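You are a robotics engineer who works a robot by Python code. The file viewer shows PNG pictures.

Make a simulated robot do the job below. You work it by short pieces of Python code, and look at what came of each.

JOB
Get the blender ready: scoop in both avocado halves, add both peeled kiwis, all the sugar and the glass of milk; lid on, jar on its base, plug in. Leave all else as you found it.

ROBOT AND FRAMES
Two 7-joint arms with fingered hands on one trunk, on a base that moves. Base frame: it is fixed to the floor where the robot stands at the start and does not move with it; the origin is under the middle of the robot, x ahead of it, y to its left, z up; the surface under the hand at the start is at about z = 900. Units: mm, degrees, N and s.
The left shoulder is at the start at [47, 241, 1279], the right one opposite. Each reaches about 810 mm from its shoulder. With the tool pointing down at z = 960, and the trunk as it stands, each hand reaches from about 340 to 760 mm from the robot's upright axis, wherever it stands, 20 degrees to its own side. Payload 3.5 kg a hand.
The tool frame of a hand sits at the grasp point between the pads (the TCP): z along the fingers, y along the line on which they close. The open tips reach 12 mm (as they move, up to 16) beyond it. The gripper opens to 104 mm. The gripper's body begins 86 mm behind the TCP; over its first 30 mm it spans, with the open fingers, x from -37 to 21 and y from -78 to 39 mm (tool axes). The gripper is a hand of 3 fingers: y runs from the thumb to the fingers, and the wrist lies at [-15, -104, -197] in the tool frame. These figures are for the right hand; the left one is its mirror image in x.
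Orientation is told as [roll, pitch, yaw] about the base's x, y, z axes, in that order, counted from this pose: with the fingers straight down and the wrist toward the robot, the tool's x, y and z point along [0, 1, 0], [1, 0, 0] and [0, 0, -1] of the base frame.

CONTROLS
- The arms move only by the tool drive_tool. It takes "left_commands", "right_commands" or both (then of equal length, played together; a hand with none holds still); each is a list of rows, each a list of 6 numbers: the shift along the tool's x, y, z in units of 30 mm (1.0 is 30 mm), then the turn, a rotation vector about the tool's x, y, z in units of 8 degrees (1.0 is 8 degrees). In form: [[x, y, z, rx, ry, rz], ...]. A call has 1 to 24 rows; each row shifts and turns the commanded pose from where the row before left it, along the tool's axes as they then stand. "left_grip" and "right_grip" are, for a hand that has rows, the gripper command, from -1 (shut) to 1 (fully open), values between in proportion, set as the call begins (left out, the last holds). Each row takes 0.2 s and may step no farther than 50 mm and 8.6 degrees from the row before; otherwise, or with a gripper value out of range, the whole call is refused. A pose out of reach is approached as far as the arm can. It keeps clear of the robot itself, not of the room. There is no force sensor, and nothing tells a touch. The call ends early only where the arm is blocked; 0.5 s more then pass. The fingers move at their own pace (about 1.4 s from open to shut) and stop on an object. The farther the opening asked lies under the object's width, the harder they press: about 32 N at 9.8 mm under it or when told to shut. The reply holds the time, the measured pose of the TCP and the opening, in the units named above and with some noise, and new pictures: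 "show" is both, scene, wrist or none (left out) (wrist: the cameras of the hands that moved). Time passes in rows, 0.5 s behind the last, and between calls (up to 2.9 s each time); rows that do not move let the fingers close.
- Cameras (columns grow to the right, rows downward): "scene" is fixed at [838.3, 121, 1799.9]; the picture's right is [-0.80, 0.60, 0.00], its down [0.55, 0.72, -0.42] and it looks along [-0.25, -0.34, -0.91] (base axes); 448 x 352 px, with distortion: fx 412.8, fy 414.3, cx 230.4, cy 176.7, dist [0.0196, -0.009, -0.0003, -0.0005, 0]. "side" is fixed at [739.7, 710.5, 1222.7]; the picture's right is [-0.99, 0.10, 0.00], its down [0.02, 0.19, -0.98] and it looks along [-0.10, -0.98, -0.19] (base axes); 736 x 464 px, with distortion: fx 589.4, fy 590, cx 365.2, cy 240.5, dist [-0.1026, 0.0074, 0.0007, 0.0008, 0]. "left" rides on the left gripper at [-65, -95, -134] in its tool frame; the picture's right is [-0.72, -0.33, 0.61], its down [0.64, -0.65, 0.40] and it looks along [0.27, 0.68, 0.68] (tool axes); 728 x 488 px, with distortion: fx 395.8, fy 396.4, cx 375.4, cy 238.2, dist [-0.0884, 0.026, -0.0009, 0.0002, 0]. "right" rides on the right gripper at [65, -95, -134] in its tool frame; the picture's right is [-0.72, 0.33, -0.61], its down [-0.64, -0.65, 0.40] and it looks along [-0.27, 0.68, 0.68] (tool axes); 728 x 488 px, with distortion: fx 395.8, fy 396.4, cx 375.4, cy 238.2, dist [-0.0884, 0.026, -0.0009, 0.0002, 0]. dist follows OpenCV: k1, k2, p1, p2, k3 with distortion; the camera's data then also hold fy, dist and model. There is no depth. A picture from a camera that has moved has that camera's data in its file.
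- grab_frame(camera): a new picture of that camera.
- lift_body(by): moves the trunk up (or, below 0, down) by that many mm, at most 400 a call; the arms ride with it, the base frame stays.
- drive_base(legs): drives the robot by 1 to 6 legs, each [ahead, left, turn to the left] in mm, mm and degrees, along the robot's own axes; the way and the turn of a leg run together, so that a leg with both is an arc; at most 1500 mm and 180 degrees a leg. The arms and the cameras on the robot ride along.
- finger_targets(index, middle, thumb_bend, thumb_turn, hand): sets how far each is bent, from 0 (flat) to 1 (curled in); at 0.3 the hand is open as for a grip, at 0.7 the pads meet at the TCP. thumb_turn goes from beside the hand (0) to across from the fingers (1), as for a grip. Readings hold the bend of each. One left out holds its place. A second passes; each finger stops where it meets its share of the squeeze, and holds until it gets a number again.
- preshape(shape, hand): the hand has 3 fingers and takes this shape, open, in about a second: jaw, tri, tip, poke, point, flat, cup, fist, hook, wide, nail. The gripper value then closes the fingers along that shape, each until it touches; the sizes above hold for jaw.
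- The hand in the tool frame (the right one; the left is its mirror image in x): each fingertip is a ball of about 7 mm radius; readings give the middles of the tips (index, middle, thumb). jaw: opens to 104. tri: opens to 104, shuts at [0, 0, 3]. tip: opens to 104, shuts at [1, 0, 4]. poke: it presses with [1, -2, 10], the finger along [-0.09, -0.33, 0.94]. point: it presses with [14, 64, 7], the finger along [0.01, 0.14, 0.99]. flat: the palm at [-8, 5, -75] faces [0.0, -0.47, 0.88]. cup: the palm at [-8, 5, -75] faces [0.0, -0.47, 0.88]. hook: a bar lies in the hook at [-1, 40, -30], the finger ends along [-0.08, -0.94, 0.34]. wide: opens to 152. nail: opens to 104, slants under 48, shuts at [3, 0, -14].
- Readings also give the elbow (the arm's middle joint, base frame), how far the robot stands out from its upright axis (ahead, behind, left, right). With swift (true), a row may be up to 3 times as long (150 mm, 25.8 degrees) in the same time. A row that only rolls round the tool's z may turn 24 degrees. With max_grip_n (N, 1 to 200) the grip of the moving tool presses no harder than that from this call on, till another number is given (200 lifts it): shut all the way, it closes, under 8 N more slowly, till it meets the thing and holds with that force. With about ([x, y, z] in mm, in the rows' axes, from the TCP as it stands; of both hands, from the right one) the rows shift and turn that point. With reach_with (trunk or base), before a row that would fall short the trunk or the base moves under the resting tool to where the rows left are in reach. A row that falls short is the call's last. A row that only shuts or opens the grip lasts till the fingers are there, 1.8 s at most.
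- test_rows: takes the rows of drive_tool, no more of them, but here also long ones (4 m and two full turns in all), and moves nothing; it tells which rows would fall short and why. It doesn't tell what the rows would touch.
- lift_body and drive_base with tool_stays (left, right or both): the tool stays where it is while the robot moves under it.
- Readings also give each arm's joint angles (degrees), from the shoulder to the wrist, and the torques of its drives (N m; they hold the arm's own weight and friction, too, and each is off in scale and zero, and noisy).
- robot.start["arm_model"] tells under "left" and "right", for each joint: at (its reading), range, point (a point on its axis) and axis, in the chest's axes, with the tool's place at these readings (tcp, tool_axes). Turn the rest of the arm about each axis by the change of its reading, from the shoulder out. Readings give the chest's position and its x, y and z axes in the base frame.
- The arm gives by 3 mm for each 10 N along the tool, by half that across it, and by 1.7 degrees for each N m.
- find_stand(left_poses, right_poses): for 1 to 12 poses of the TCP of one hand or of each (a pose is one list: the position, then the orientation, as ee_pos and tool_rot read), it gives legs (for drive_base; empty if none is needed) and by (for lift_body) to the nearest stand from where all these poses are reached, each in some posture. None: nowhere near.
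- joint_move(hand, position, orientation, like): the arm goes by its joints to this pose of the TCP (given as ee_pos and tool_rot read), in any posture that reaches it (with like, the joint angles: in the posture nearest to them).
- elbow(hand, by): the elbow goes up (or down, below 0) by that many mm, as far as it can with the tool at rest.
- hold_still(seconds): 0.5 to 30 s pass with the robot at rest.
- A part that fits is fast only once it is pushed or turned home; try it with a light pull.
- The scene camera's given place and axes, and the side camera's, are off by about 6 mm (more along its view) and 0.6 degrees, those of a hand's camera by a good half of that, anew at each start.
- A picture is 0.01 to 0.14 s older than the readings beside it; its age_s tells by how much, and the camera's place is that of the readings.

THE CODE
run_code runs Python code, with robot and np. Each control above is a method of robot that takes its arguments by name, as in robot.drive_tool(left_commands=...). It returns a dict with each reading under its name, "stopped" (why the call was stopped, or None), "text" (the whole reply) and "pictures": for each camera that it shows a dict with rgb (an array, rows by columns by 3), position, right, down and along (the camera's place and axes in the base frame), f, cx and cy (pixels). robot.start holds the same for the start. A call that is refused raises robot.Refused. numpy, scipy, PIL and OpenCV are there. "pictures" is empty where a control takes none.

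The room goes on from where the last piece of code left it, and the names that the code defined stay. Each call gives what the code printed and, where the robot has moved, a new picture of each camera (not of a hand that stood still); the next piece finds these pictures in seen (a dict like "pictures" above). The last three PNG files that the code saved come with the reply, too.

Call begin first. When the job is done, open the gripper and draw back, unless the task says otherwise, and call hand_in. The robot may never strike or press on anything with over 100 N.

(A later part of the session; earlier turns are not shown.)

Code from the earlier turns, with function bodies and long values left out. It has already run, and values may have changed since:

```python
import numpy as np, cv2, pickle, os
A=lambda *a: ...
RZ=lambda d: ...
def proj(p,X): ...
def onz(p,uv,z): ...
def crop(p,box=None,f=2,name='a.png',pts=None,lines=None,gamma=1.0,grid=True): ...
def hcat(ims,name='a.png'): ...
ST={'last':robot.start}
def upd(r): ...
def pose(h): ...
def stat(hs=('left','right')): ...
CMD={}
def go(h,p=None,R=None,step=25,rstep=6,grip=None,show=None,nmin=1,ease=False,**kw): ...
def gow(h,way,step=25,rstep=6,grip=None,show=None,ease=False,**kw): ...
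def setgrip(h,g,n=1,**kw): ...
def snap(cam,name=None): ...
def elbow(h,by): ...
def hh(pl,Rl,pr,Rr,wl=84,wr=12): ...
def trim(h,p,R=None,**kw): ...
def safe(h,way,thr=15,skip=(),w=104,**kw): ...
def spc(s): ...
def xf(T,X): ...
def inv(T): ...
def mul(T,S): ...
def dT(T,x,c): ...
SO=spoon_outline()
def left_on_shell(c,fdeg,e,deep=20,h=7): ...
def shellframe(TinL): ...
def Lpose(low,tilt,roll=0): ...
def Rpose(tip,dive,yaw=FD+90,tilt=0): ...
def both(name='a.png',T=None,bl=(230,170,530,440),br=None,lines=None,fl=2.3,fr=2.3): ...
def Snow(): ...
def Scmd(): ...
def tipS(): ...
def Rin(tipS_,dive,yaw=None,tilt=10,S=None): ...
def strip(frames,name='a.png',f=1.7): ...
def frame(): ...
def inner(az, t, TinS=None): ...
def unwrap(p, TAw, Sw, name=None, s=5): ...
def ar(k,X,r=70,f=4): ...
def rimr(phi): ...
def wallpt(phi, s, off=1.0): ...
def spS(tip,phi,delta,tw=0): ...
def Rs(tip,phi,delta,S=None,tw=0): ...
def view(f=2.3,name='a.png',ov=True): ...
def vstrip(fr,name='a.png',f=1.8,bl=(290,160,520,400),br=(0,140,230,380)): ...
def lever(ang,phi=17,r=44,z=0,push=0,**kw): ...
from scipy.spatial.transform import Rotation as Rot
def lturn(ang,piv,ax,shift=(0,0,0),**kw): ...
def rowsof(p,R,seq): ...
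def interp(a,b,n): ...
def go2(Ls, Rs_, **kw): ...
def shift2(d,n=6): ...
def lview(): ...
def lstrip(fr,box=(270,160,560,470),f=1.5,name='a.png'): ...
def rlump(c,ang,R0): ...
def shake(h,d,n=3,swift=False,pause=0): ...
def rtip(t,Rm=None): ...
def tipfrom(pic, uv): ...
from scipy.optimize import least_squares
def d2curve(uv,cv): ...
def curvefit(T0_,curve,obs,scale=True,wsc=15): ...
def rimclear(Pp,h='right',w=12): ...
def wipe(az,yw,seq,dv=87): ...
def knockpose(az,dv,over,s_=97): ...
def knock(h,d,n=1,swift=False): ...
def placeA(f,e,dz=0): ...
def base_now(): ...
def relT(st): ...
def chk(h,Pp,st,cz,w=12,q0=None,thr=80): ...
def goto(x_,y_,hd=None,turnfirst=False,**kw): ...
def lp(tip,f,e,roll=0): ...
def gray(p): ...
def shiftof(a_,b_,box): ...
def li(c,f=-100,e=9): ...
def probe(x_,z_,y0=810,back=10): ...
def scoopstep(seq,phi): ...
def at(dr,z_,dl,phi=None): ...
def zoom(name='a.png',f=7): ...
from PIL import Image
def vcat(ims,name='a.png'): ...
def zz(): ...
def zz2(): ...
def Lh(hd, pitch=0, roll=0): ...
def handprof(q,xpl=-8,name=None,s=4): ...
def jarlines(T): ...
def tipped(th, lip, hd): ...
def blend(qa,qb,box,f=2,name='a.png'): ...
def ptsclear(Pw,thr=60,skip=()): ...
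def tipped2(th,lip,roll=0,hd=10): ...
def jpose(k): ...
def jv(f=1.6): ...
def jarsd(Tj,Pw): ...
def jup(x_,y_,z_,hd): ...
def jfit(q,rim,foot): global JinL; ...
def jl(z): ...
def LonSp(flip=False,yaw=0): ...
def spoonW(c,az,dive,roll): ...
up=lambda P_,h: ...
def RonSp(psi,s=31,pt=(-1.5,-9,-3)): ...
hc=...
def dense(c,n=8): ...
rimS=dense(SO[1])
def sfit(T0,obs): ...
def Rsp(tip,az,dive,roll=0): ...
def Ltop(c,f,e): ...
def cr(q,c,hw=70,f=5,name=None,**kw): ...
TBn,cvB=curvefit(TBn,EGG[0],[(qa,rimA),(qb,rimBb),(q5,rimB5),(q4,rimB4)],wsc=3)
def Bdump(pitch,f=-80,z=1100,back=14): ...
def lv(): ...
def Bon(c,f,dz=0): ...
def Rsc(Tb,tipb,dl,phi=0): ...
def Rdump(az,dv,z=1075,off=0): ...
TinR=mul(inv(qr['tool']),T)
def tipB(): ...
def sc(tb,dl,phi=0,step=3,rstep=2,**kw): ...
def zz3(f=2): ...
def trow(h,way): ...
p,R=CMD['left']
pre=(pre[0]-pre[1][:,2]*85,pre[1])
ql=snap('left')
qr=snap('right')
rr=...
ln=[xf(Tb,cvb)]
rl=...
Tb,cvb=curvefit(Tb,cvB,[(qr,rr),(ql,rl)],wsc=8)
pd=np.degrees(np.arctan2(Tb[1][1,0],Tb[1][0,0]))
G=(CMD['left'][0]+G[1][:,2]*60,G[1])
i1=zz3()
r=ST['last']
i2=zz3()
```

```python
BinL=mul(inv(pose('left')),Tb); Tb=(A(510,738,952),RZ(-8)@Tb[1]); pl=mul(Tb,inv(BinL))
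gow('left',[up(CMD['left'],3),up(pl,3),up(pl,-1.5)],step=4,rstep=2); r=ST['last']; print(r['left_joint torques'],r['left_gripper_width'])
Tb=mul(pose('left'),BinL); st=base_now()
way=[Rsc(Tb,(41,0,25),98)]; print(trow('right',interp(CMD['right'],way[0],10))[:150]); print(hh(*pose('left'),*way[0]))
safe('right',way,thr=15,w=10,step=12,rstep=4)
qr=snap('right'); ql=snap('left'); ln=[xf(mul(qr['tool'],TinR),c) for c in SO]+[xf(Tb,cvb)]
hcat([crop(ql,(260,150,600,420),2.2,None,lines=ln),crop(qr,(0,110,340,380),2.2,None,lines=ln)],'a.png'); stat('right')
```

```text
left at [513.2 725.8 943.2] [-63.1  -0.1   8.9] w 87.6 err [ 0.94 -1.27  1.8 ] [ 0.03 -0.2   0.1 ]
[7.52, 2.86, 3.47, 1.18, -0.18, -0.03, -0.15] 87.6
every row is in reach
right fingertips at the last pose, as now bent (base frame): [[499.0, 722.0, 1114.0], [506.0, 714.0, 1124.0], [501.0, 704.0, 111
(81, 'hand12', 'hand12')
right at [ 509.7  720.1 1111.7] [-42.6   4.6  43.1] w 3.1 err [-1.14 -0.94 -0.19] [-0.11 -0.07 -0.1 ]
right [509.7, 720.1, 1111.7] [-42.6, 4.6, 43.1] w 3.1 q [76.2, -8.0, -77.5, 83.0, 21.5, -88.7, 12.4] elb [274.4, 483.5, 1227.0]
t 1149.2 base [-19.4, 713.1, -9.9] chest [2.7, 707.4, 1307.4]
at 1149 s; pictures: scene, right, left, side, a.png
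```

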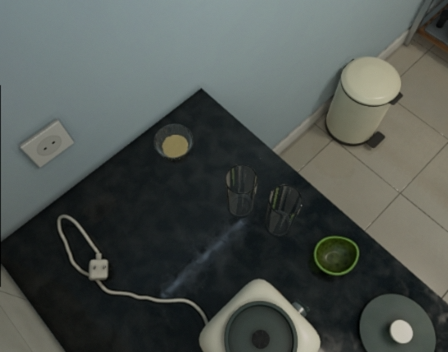

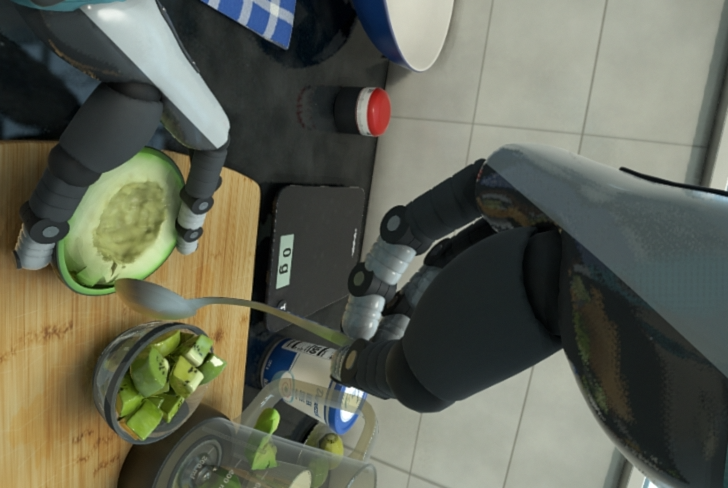

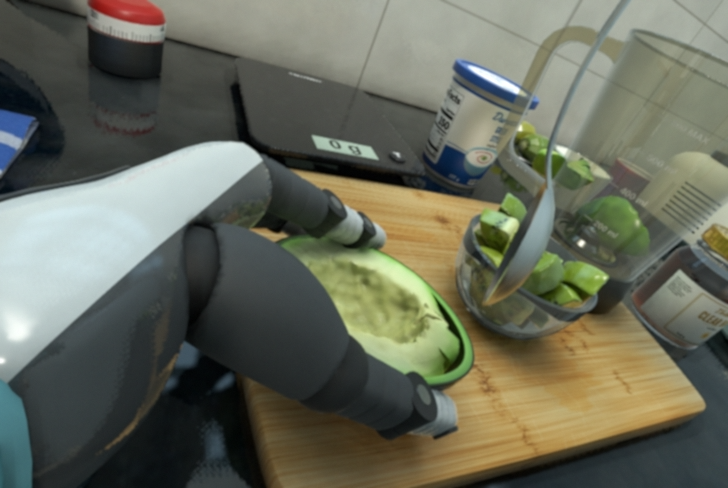

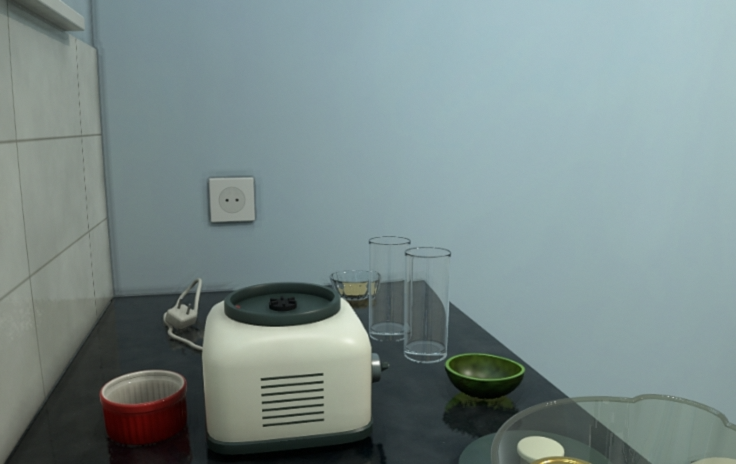

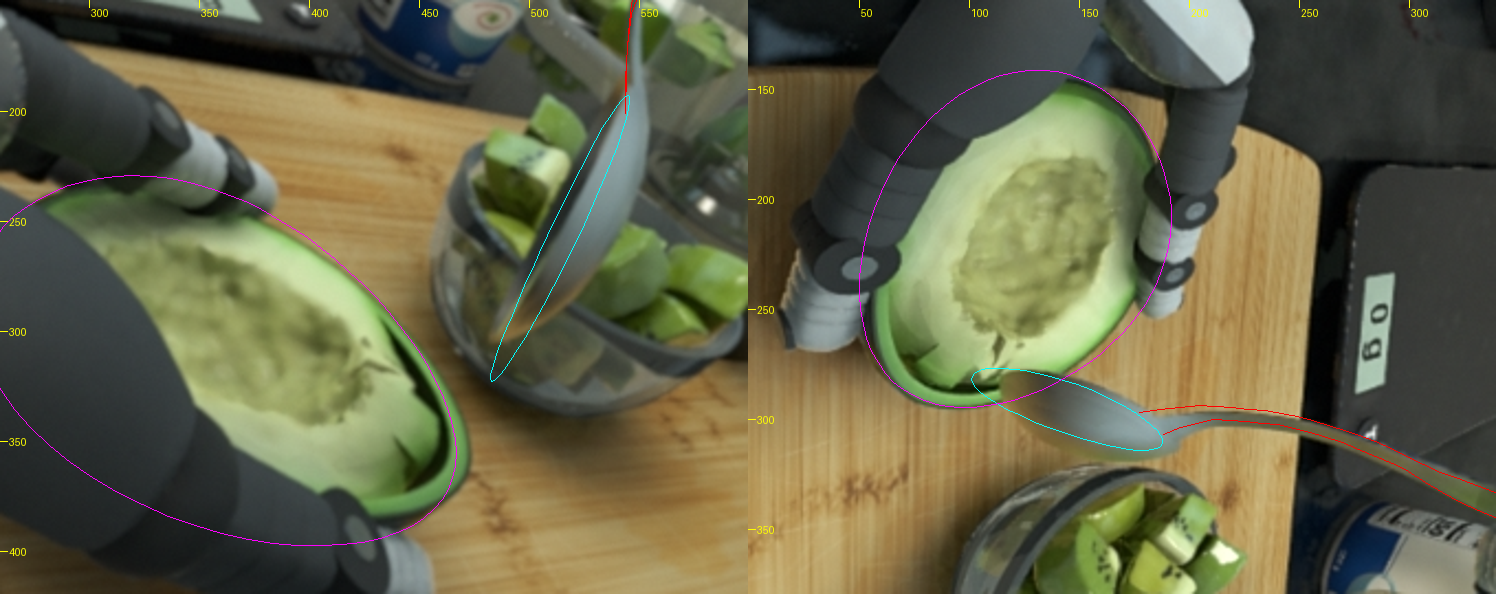

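```python
tipc=A([[168,0,7.7],[168.01,0,7.7]])
T0=mul(qr['tool'],TinR)
def sfit2(T0,obs,pts):
    def f_(v):
        Tt=dT(T0,v,spc(100)); o=[d2curve(np.array(uv,float),proj(q,xf(Tt,cv))) for q,cv,uv in obs]
        o+=[(proj(q,xf(Tt,A(p3)))[0]-A(uv))*1.5 for q,p3,uv in pts]
        h=xf(mul(inv(qr['tool']),Tt),hc); k=np.argmin(np.linalg.norm(h-A(0,-16,-5),axis=1)); ax=(inv(qr['tool'])[1]@Tt[1])[:,0]; e=h[k]-A(0,-16,-5); e=e-ax*(e@ax)
        return np.concatenate(o+[v*0.02,e*0.7])
    s=least_squares(f_,np.zeros(6),loss='soft_l1'); print(s.x.round(1),np.sqrt(np.mean(s.fun**2)).round(2)); return dT(T0,s.x,spc(100))
T=sfit2(T0,[(ql,rimS,[(485,296),(495,272),(510,243),(528,210),(540,194)]),(ql,hc,[(549,175),(549,155),(555,120),(572,80),(600,38)]),
 (qr,rimS,[(114,285),(120,279),(135,278.5),(155,285),(175,295)]),(qr,hc,[(212,300),(235,301),(260,307),(290,319),(315,330),(335,337)])],[(ql,(168,0,7.7),(483,306))])
TinR=mul(inv(qr['tool']),T); print('tip',xf(TinR,A(168,0,7.7))[0],'axis',TinR[1][:,0],'normal',TinR[1][:,2],'handle pt',xf(TinR,A(27,0,3.6))[0]); qref=qr
rr=[(53,255),(56,275),(68,289),(88,295),(110,293),(140,281),(165,256),(183,180),(170,158),(148,146)]
rl=[(280,241),(300,236),(375,248),(410,271),(440,299),(462,328),(473,355),(468,373),(450,383),(430,386)]
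Tb,cvb=curvefit(Tb,cvb,[(qr,rr),(ql,rl)],wsc=1); print(Tb, cvb.max(0))
ln=[xf(T,c) for c in SO]+[xf(Tb,cvb)]
hcat([crop(ql,(260,150,600,420),2.2,None,lines=ln),crop(qr,(0,110,340,380),2.2,None,lines=ln)],'a.png')
for uv in ((457,340),(462,355),(457,368),(445,375),(450,325)): print(uv,xf(inv(Tb),onz(ql,uv,Tb[0][2]))[0].round(1))
```

```text
[ 3.1 -1.2  0.1 -0.6 -2.6 -1.8] 1.61
tip [ 91.14 -15.87 102.22] axis [ 0.64 -0.03  0.77] normal [ 0.13  0.99 -0.08] handle pt [ -0.09 -16.39  -5.36]
rms 1.22 scale [1.02 0.89]
(array([510.18, 736.48, 952.82]), array([[-0.58,  0.81,  0.04],
       [-0.81, -0.59,  0.01],
       [ 0.03, -0.03,  1.  ]])) [48.04 38.05  0.  ]
(457, 340) [39.7 10.3 -1.1]
(462, 355) [43.6  3.9 -1.4]
(457, 368) [43.2 -4.1 -1.6]
(445, 375) [ 39.7 -10.7  -1.7]
(450, 325) [34.7 16.5 -0.7]
at 1149 s; pictures: a.png
```

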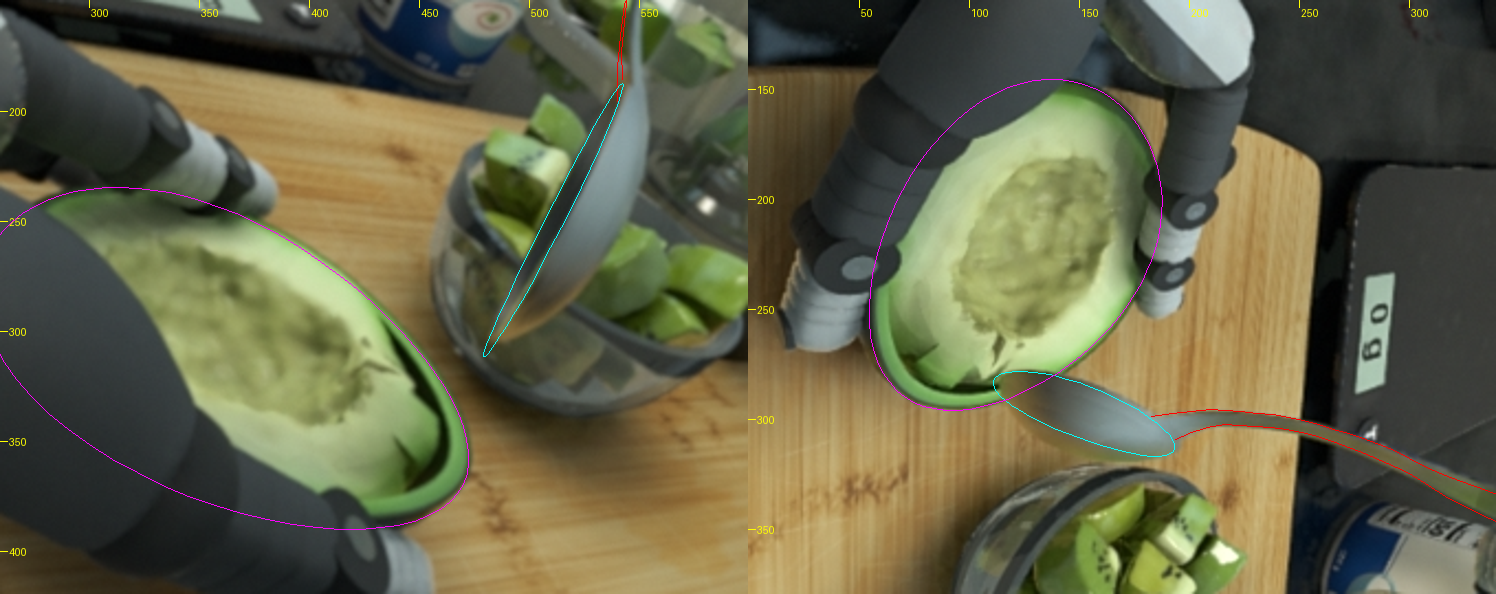

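```python
ims=[]
sc((41,0,5),102,0,step=6); trim('right',CMD['right'][0]); print(tipB())
off=CMD['right'][0]-Rsc(Tb,(41,0,5),102,0)[0]; print(off)
def sc(tb,dl,phi=0,step=3,rstep=2,**kw):
    p,R=Rsc(Tb,tb,dl,phi)
    go('right',p+off,R,step=step,rstep=rstep,**kw); r=ST['last']; print('   tip',tipB(),'R',r['right_joint torques'],'L',r['left_joint torques'],r['left_gripper_width'])
sc((42,0,-3),102); ims.append(zz3())
sc((43,0,-9),101); ims.append(zz3())
sc((42,0,-14),97); ims.append(zz3())
vcat(ims)
```

```text
right at [ 519.7  733.8 1088.3] [-40.4  12.5  45.7] w 3.1 err [-0.66  0.17 -1.06] [ 0.15 -0.03  0.14]
   tip [40.9 -0.6  3.8] R [13.05, -1.52, 4.06, 1.25, -0.66, 0.23, 0.07] L [7.88, 3.22, 3.25, 1.72, -0.02, 0.03, -0.22] 87.1
right at [ 520.7  731.8 1090. ] [-40.5  12.4  45.8] w 3.1 err [-0.31 -1.66 -0.42] [ 0.15 -0.17  0.26]
[41.8  1.6  5.5]
[ 0.66 -0.17  1.06]
right at [ 520.1  732.6 1082.5] [-40.4  12.3  45.8] w 3.1 err [0.03 0.03 0.04] [ 0.29 -0.17  0.24]
   tip [41.   0.7 -2.1] R [13.34, -1.17, 4.3, 1.08, -0.64, 0.21, 0.04] L [8.0, 3.43, 3.1, 1.63, -0.05, 0.0, -0.19] 87.4
right at [ 518.4  731.3 1077. ] [-40.3  11.9  45.8] w 3.1 err [ 0.49  1.47 -0.25] [-0.16  0.21  0.25]
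   tip [41.9  0.2 -8. ] R [13.43, -0.97, 4.49, 1.18, -0.66, 0.12, 0.06] L [7.77, 3.36, 3.16, 1.7, -0.08, 0.05, -0.21] 87.4
right at [ 512.9  722.1 1075.4] [-39.9   7.6  45.6] w 3.1 err [-0.02 -0.94  0.55] [-0.06 -0.18  0.1 ]
   tip [ 42.5   1.6 -12.4] R [12.26, -1.8, 4.2, 1.04, -0.37, 0.21, 0.02] L [8.3, 3.54, 3.61, 1.52, -0.02, 0.12, -0.14] 87.4
at 1154 s; pictures: scene, right, side, a.png
```

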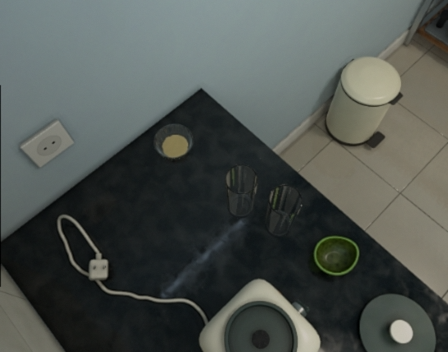

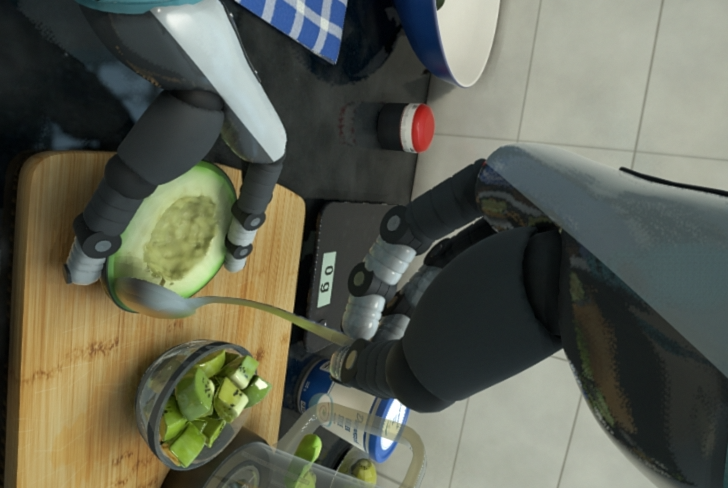

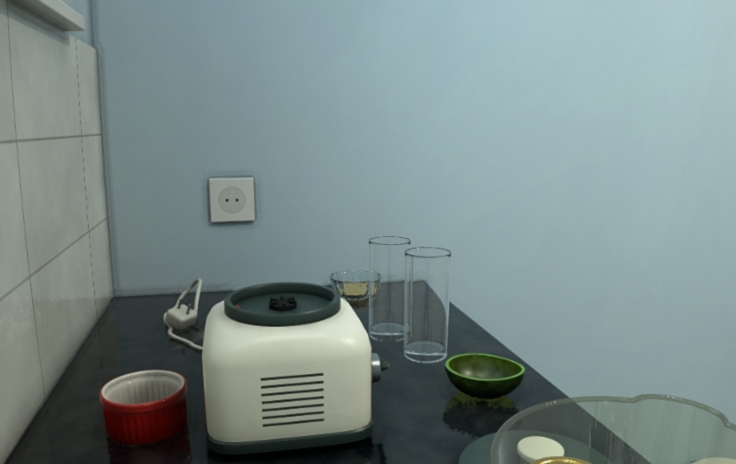

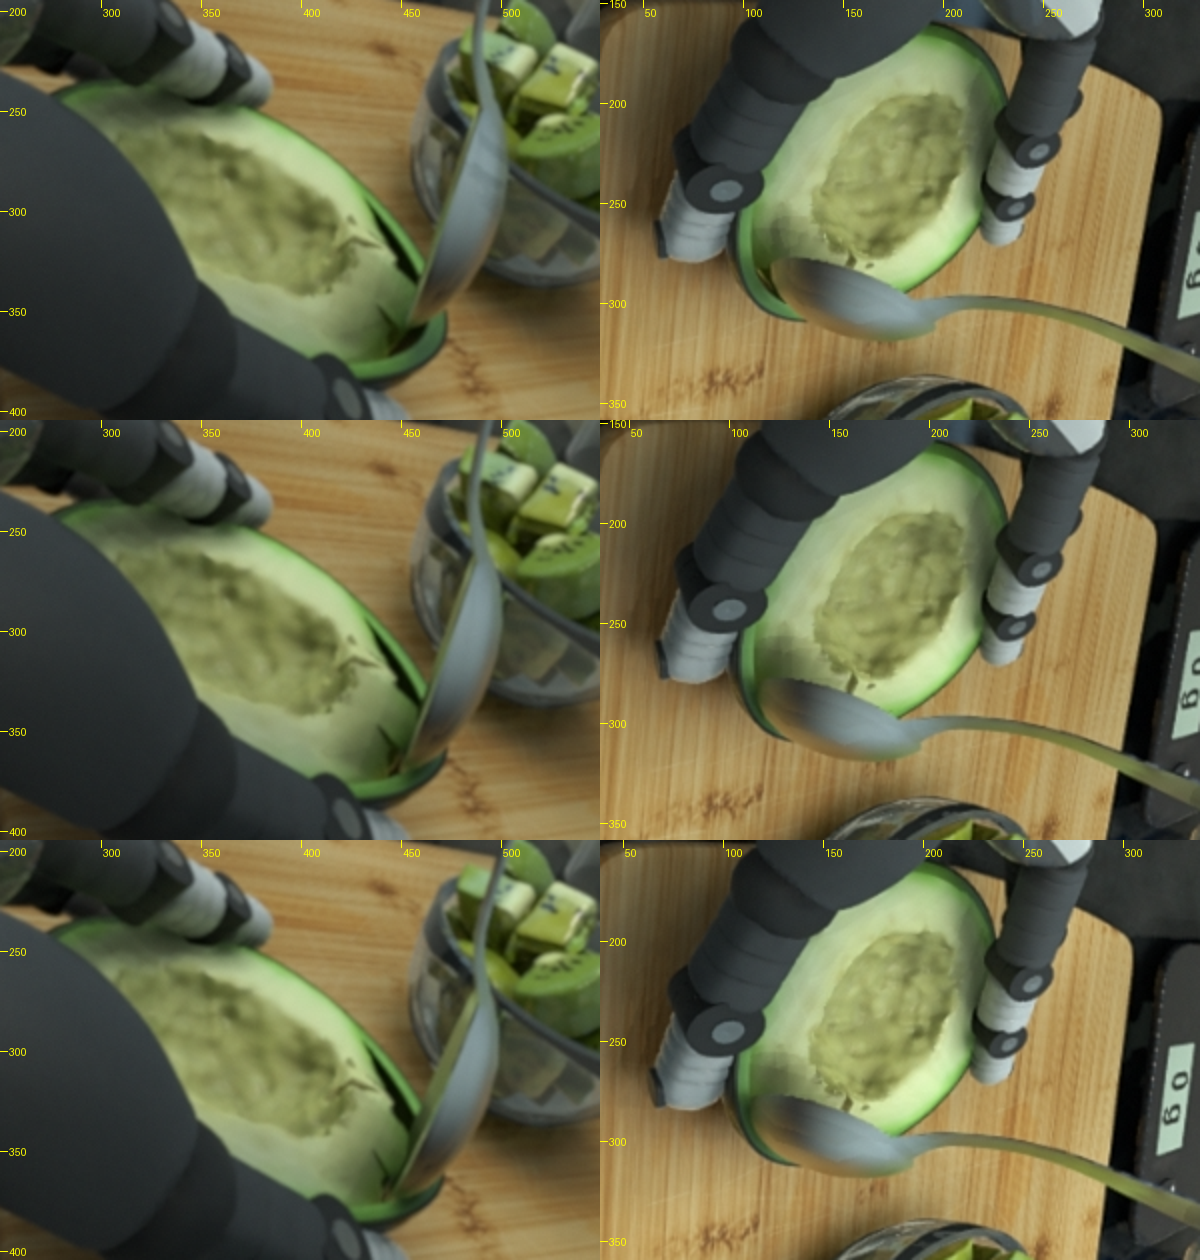

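```python
ims=[]
sc((40,0,-18),92); ims.append(zz3())
sc((37,0,-22),84); ims.append(zz3())
sc((32,0,-26),75); ims.append(zz3())
vcat(ims); print(ST['last']['right_fingertips'],ST['last']['right_joint angles'])
```

```text
right at [ 506.3  716.4 1073.5] [-38.8   2.7  45.7] w 3.2 err [-0.77  1.37  0.36] [0.15 0.09 0.25]
   tip [ 39.   -1.1 -16.6] R [11.16, -0.85, 4.4, 1.52, -0.27, 0.24, 0.2] L [8.48, 4.26, 3.58, 1.68, -0.05, 0.17, -0.07] 87.4
right at [ 495.8  701.1 1071.5] [-38.   -5.2  45.4] w 3.2 err [-1.68 -0.77  0.84] [-0.15 -0.21  0.19]
   tip [ 38.4   0.3 -20.2] R [10.58, -0.27, 4.0, 1.83, -0.24, 0.21, 0.17] L [8.24, 3.76, 3.71, 0.99, -0.03, 0.26, -0.08] 87.4
right at [ 486.2  687.6 1068. ] [-36.4 -14.   44.9] w 3.0 err [-1.36 -0.82  2.89] [-0.11 -0.06  0.2 ]
   tip [ 33.5   0.1 -22.1] R [9.87, -1.0, 3.43, 1.84, -0.02, 0.25, 0.16] L [8.7, 4.18, 3.92, 1.41, -0.01, 0.18, -0.02] 87.5
[[5.6, -7.9, -8.0], [-9.6, -8.8, -8.2], [-3.5, -19.0, 3.2]] [72.7, 11.2, -88.5, 105.3, 10.3, -74.7, 37.2]
at 1158 s; pictures: scene, right, side, a.png
```

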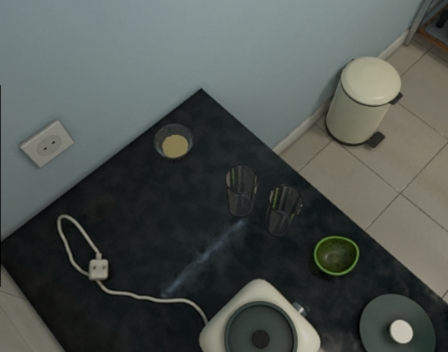

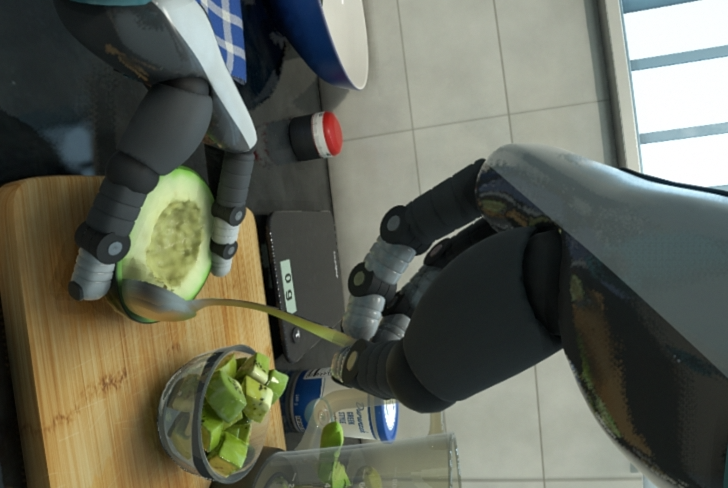

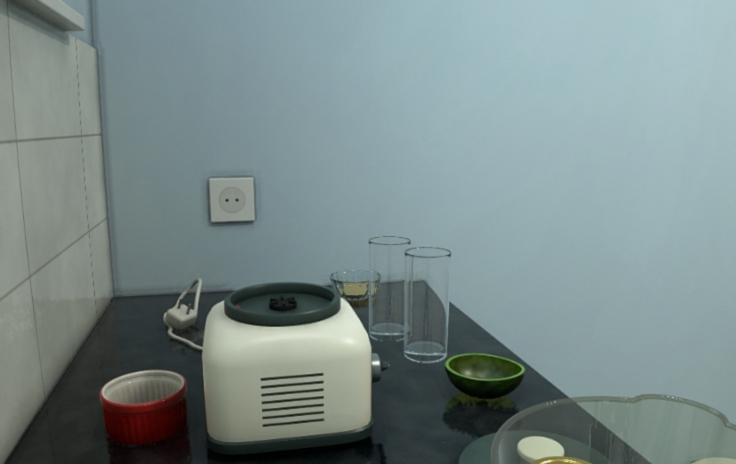

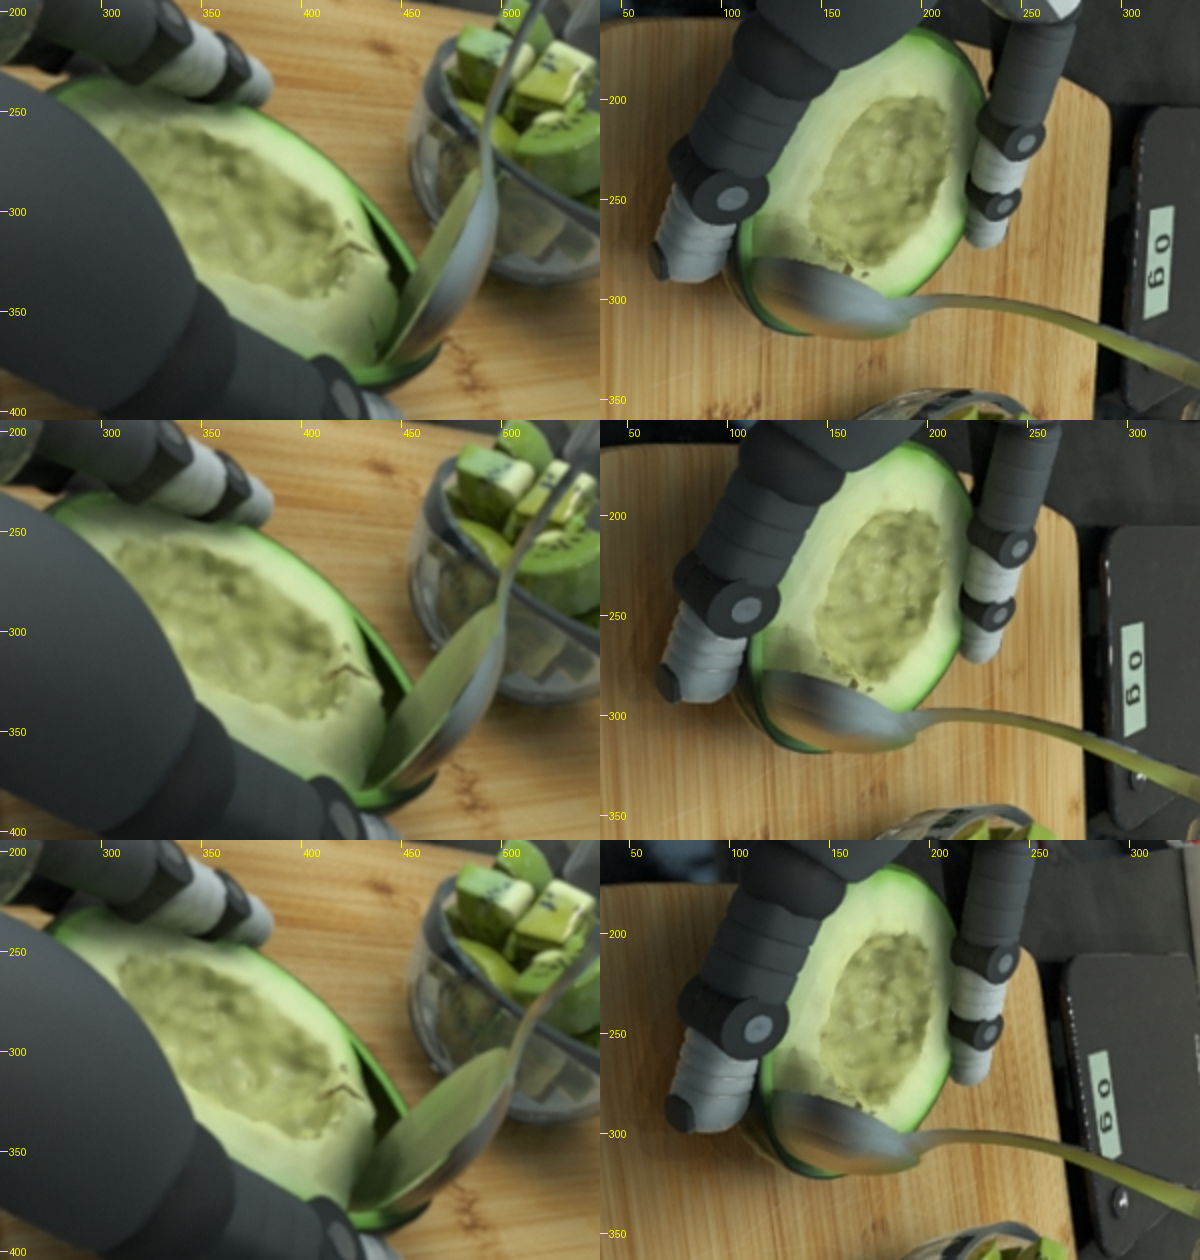

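```python
ims=[]
sc((28,0,-29),70); ims.append(zz3())
sc((24,0,-32),66); ims.append(zz3())
vcat(ims); print(ST['last']['right_fingertips'],ST['last']['right_joint angles'])
```

```text
right at [ 481.3  681.4 1062. ] [-35.6 -18.8  44.4] w 3.1 err [-1.5  -0.69  2.25] [-0.25 -0.02  0.06]
   tip [ 29.8   0.1 -25.9] R [8.74, -1.16, 2.72, 1.64, 0.15, 0.44, 0.24] L [8.53, 3.54, 3.8, 1.42, 0.09, 0.3, -0.02] 87.5
right at [ 478.7  676.1 1056.6] [-35.1 -22.8  44.1] w 3.1 err [-0.81 -1.73  2.5 ] [-0.37 -0.22  0.04]
   tip [ 26.1   1.8 -28.6] R [9.52, -0.76, 2.94, 2.57, 0.04, 0.47, 0.24] L [8.97, 4.35, 3.63, 1.42, 0.15, 0.15, 0.0] 87.8
[[5.6, -7.9, -8.0], [-9.6, -8.8, -8.2], [-3.5, -19.0, 3.2]] [66.9, 16.5, -89.2, 110.0, -2.3, -70.8, 44.7]
at 1160 s; pictures: scene, right, side, a.png
```

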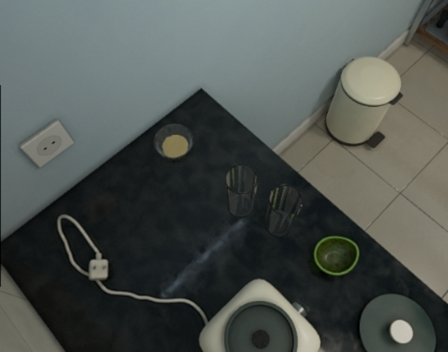

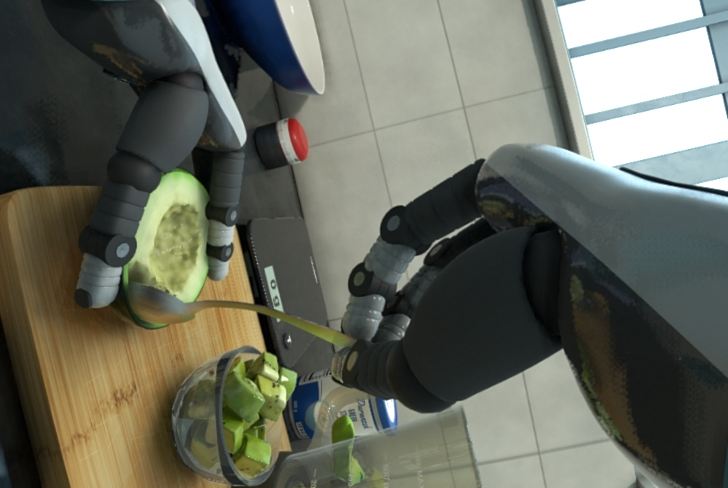

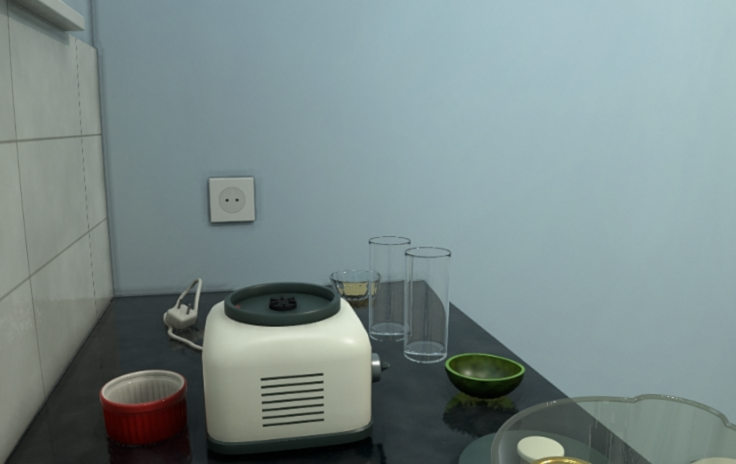

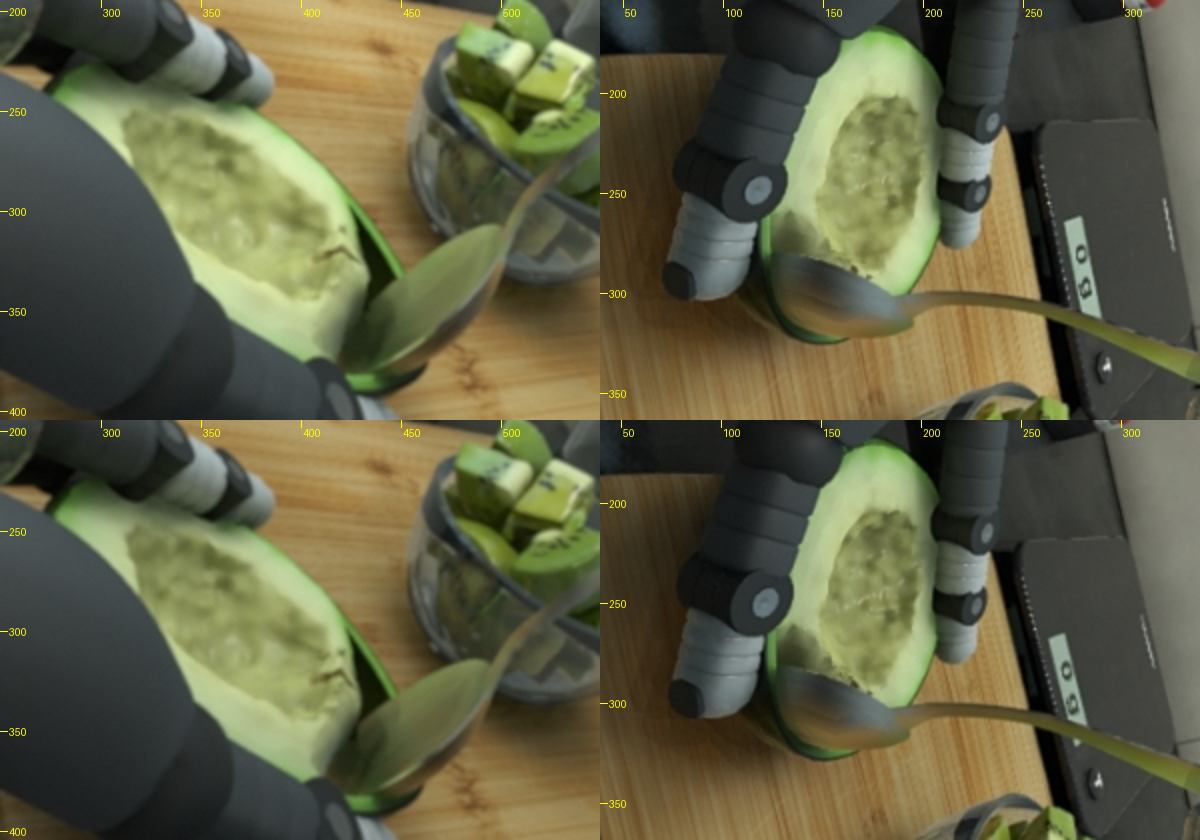

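```python
def lev(ang,push=0,piv=(42,0,-7),show=True):
    pv=xf(Tb,A(piv))[0]; ax=Tb[1][:,1]
    Rr=Rot.from_rotvec(ax*np.radians(ang)).as_matrix(); p,R=CMD['right']; R2=Rr@R; a=R2@TinR[1][:,0]
    tgt=(pv+Rr@(p-pv)+a*push,R2)
    safe('right',[tgt],thr=8,w=10,step=6,rstep=2.5); r=ST['last']; a_=Tb[1].T@a
    print('   tip',tipB(),'dl',np.degrees(np.arctan2(-a_[2],-a_[0])).round(),'R',r['right_joint torques'],'L',r['left_joint torques'],r['left_gripper_width'])
elbow('right',-60); 
ims=[]
for ang,push in ((8,0),(8,0),(8,1)):
    lev(ang,push); ims.append(zz3())
vcat(ims); print(ST['last']['right_fingertips'],ST['last']['right_joint angles'])
```

```text
right at [ 469.2  664.9 1050.2] [-33.4 -30.6  43.2] w 3.1 err [-1.62 -1.1   0.38] [-0.38 -0.14  0.09]
   tip [ 23.    0.6 -28.1] dl 58.0 R [8.22, -0.71, 2.71, 3.36, 0.03, 0.41, 0.21] L [7.77, 3.9, 3.9, 1.63, 0.02, 0.16, 0.05] 87.8
right at [ 460.9  653.9 1045.5] [-31.3 -38.8  41.9] w 3.1 err [-1.61 -0.91  1.96] [-0.05 -0.34  0.18]
   tip [ 19.4   0.1 -22.9] dl 50.0 R [7.49, -0.72, 2.34, 3.51, -0.08, 0.56, 0.24] L [8.42, 2.92, 3.73, 2.4, -0.11, -0.28, 0.07] 87.7
right at [ 454.3  643.9 1035.9] [-28.8 -46.4  40.2] w 3.1 err [-0.85 -1.17  1.21] [-0.18 -0.21  0.38]
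   tip [ 16.5   0.5 -21. ] dl 42.0 R [5.76, -0.88, 1.46, 3.19, 0.02, 0.67, 0.23] L [8.52, 2.37, 3.52, 2.91, -0.04, -0.3, 0.02] 87.8
[[5.6, -7.9, -8.0], [-9.6, -8.8, -8.2], [-4.9, -19.1, 2.7]] [33.3, 26.4, -70.0, 114.2, -41.4, -47.4, 56.9]
at 1165 s; pictures: scene, right, side, a.png
```

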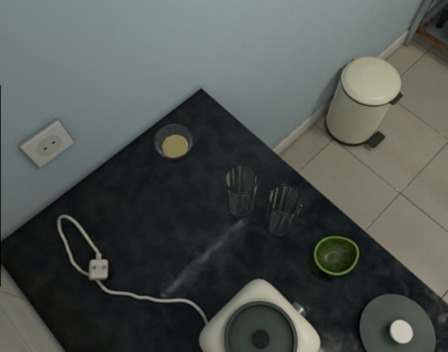

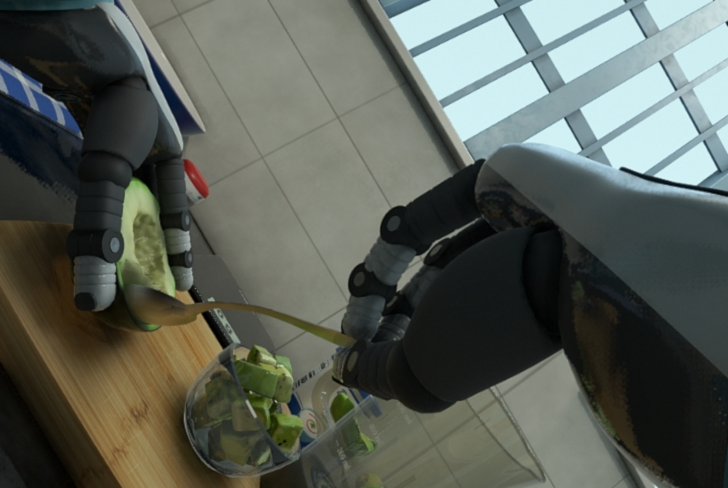

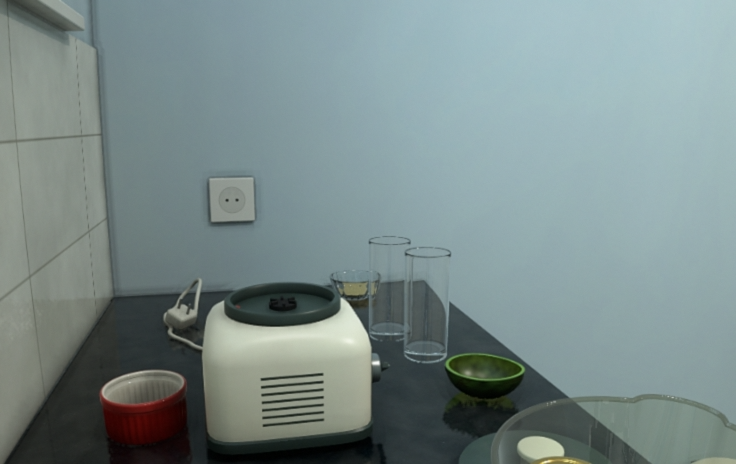

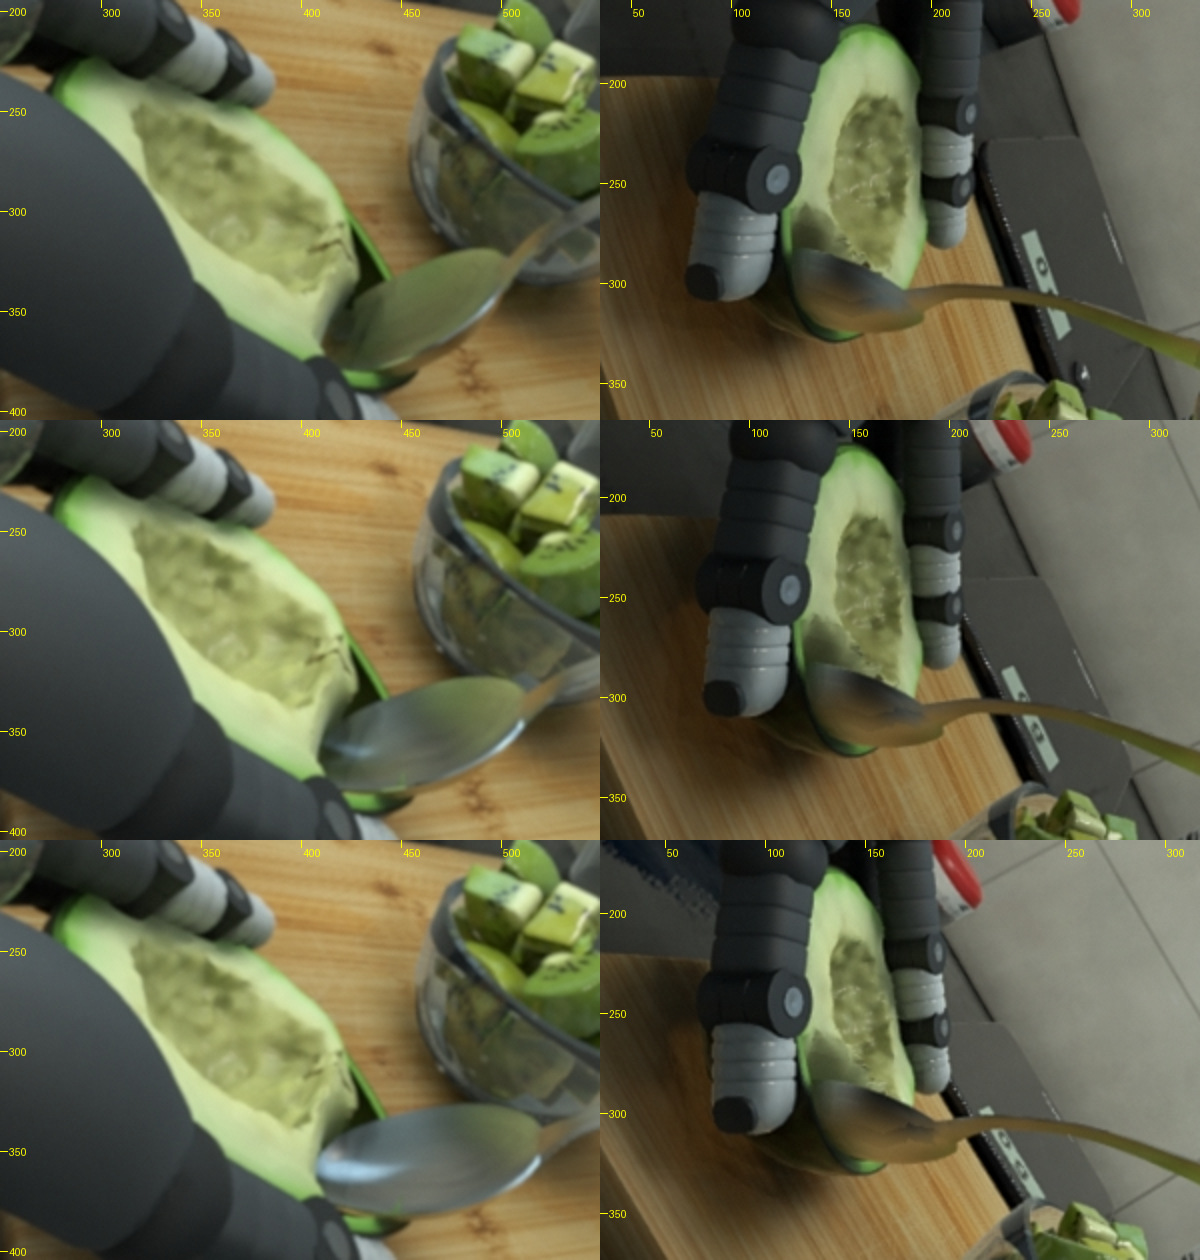

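```python
import inspect
qr=snap('right','r.png'); ql=snap('left','l.png')
stat()
```

```text
left [512.4, 727.3, 941.6] [-63.0, -0.6, 8.8] w 87.8 q [50.0, 46.3, -88.2, 95.5, 140.1, 24.2, -2.2] elb [262.0, 1106.7, 1152.4]
right [454.3, 643.9, 1035.9] [-28.8, -46.4, 40.2] w 3.1 q [33.3, 26.4, -70.0, 114.2, -41.4, -47.4, 56.9] elb [107.1, 333.2, 1070.6]
t 1165.3 base [-19.5, 713.1, -9.9] chest [2.2, 707.3, 1309.7]
at 1165 s; pictures: none, as the robot has not moved
```

View /tmp/r.png

```text
The path /tmp/r.png does not exist. Please provide a valid path.
```

```python
import os; print(os.getcwd())
Image.fromarray(qr['rgb']).save('a.png'); Image.fromarray(ql['rgb']).save('b.png'); zz3(3).save('c.png')
print(ST['last']['text'])
```

```text
/workdir/runs/start0
clock: 1165.3
left_ee_pos: [512.4, 727.3, 941.6]
left_tool_rot: [-63.0, -0.6, 8.8]
left_gripper_width: 87.8
left_shape: tri
left_bend: [0.37, 0.44, 0.35, 0.99]
left_fingertips: [[-10.0, 46.2, 6.1], [10.4, 41.6, 3.4], [1.1, -44.3, 5.2]]
left_joint angles: [50.0, 46.3, -88.2, 95.5, 140.1, 24.2, -2.2]
left_joint torques: [8.52, 2.37, 3.52, 2.91, -0.04, -0.3, 0.02]
left_elbow: [262.0, 1106.7, 1152.4]
right_ee_pos: [454.3, 643.9, 1035.9]
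right_tool_rot: [-28.8, -46.4, 40.2]
right_gripper_width: 3.1
right_shape: fingers
right_bend: [0.77, 0.77, 0.63, 1.0]
right_fingertips: [[5.6, -7.9, -8.0], [-9.6, -8.8, -8.2], [-4.9, -19.1, 2.7]]
right_joint angles: [33.3, 26.4, -70.0, 114.2, -41.4, -47.4, 56.9]
right_joint torques: [5.76, -0.88, 1.46, 3.19, 0.02, 0.67, 0.23]
right_elbow: [107.1, 333.2, 1070.6]
right joints allow a turn about the tool's z of: [70.0, -110.0]
trunk travel left (down, up): [-403.0, 351.0]
robot x, y, heading: [-19.5, 713.1, -9.9]
stands out: [577.0, 240.0, 504.0, 417.0]
chest position: [2.2, 707.3, 1309.7]
chest axes: [[0.983, -0.1736, -0.0596], [0.1739, 0.9848, 0.0003], [0.0586, -0.0106, 0.9982]]
at 1165 s; pictures: a.png, b.png, c.png
```

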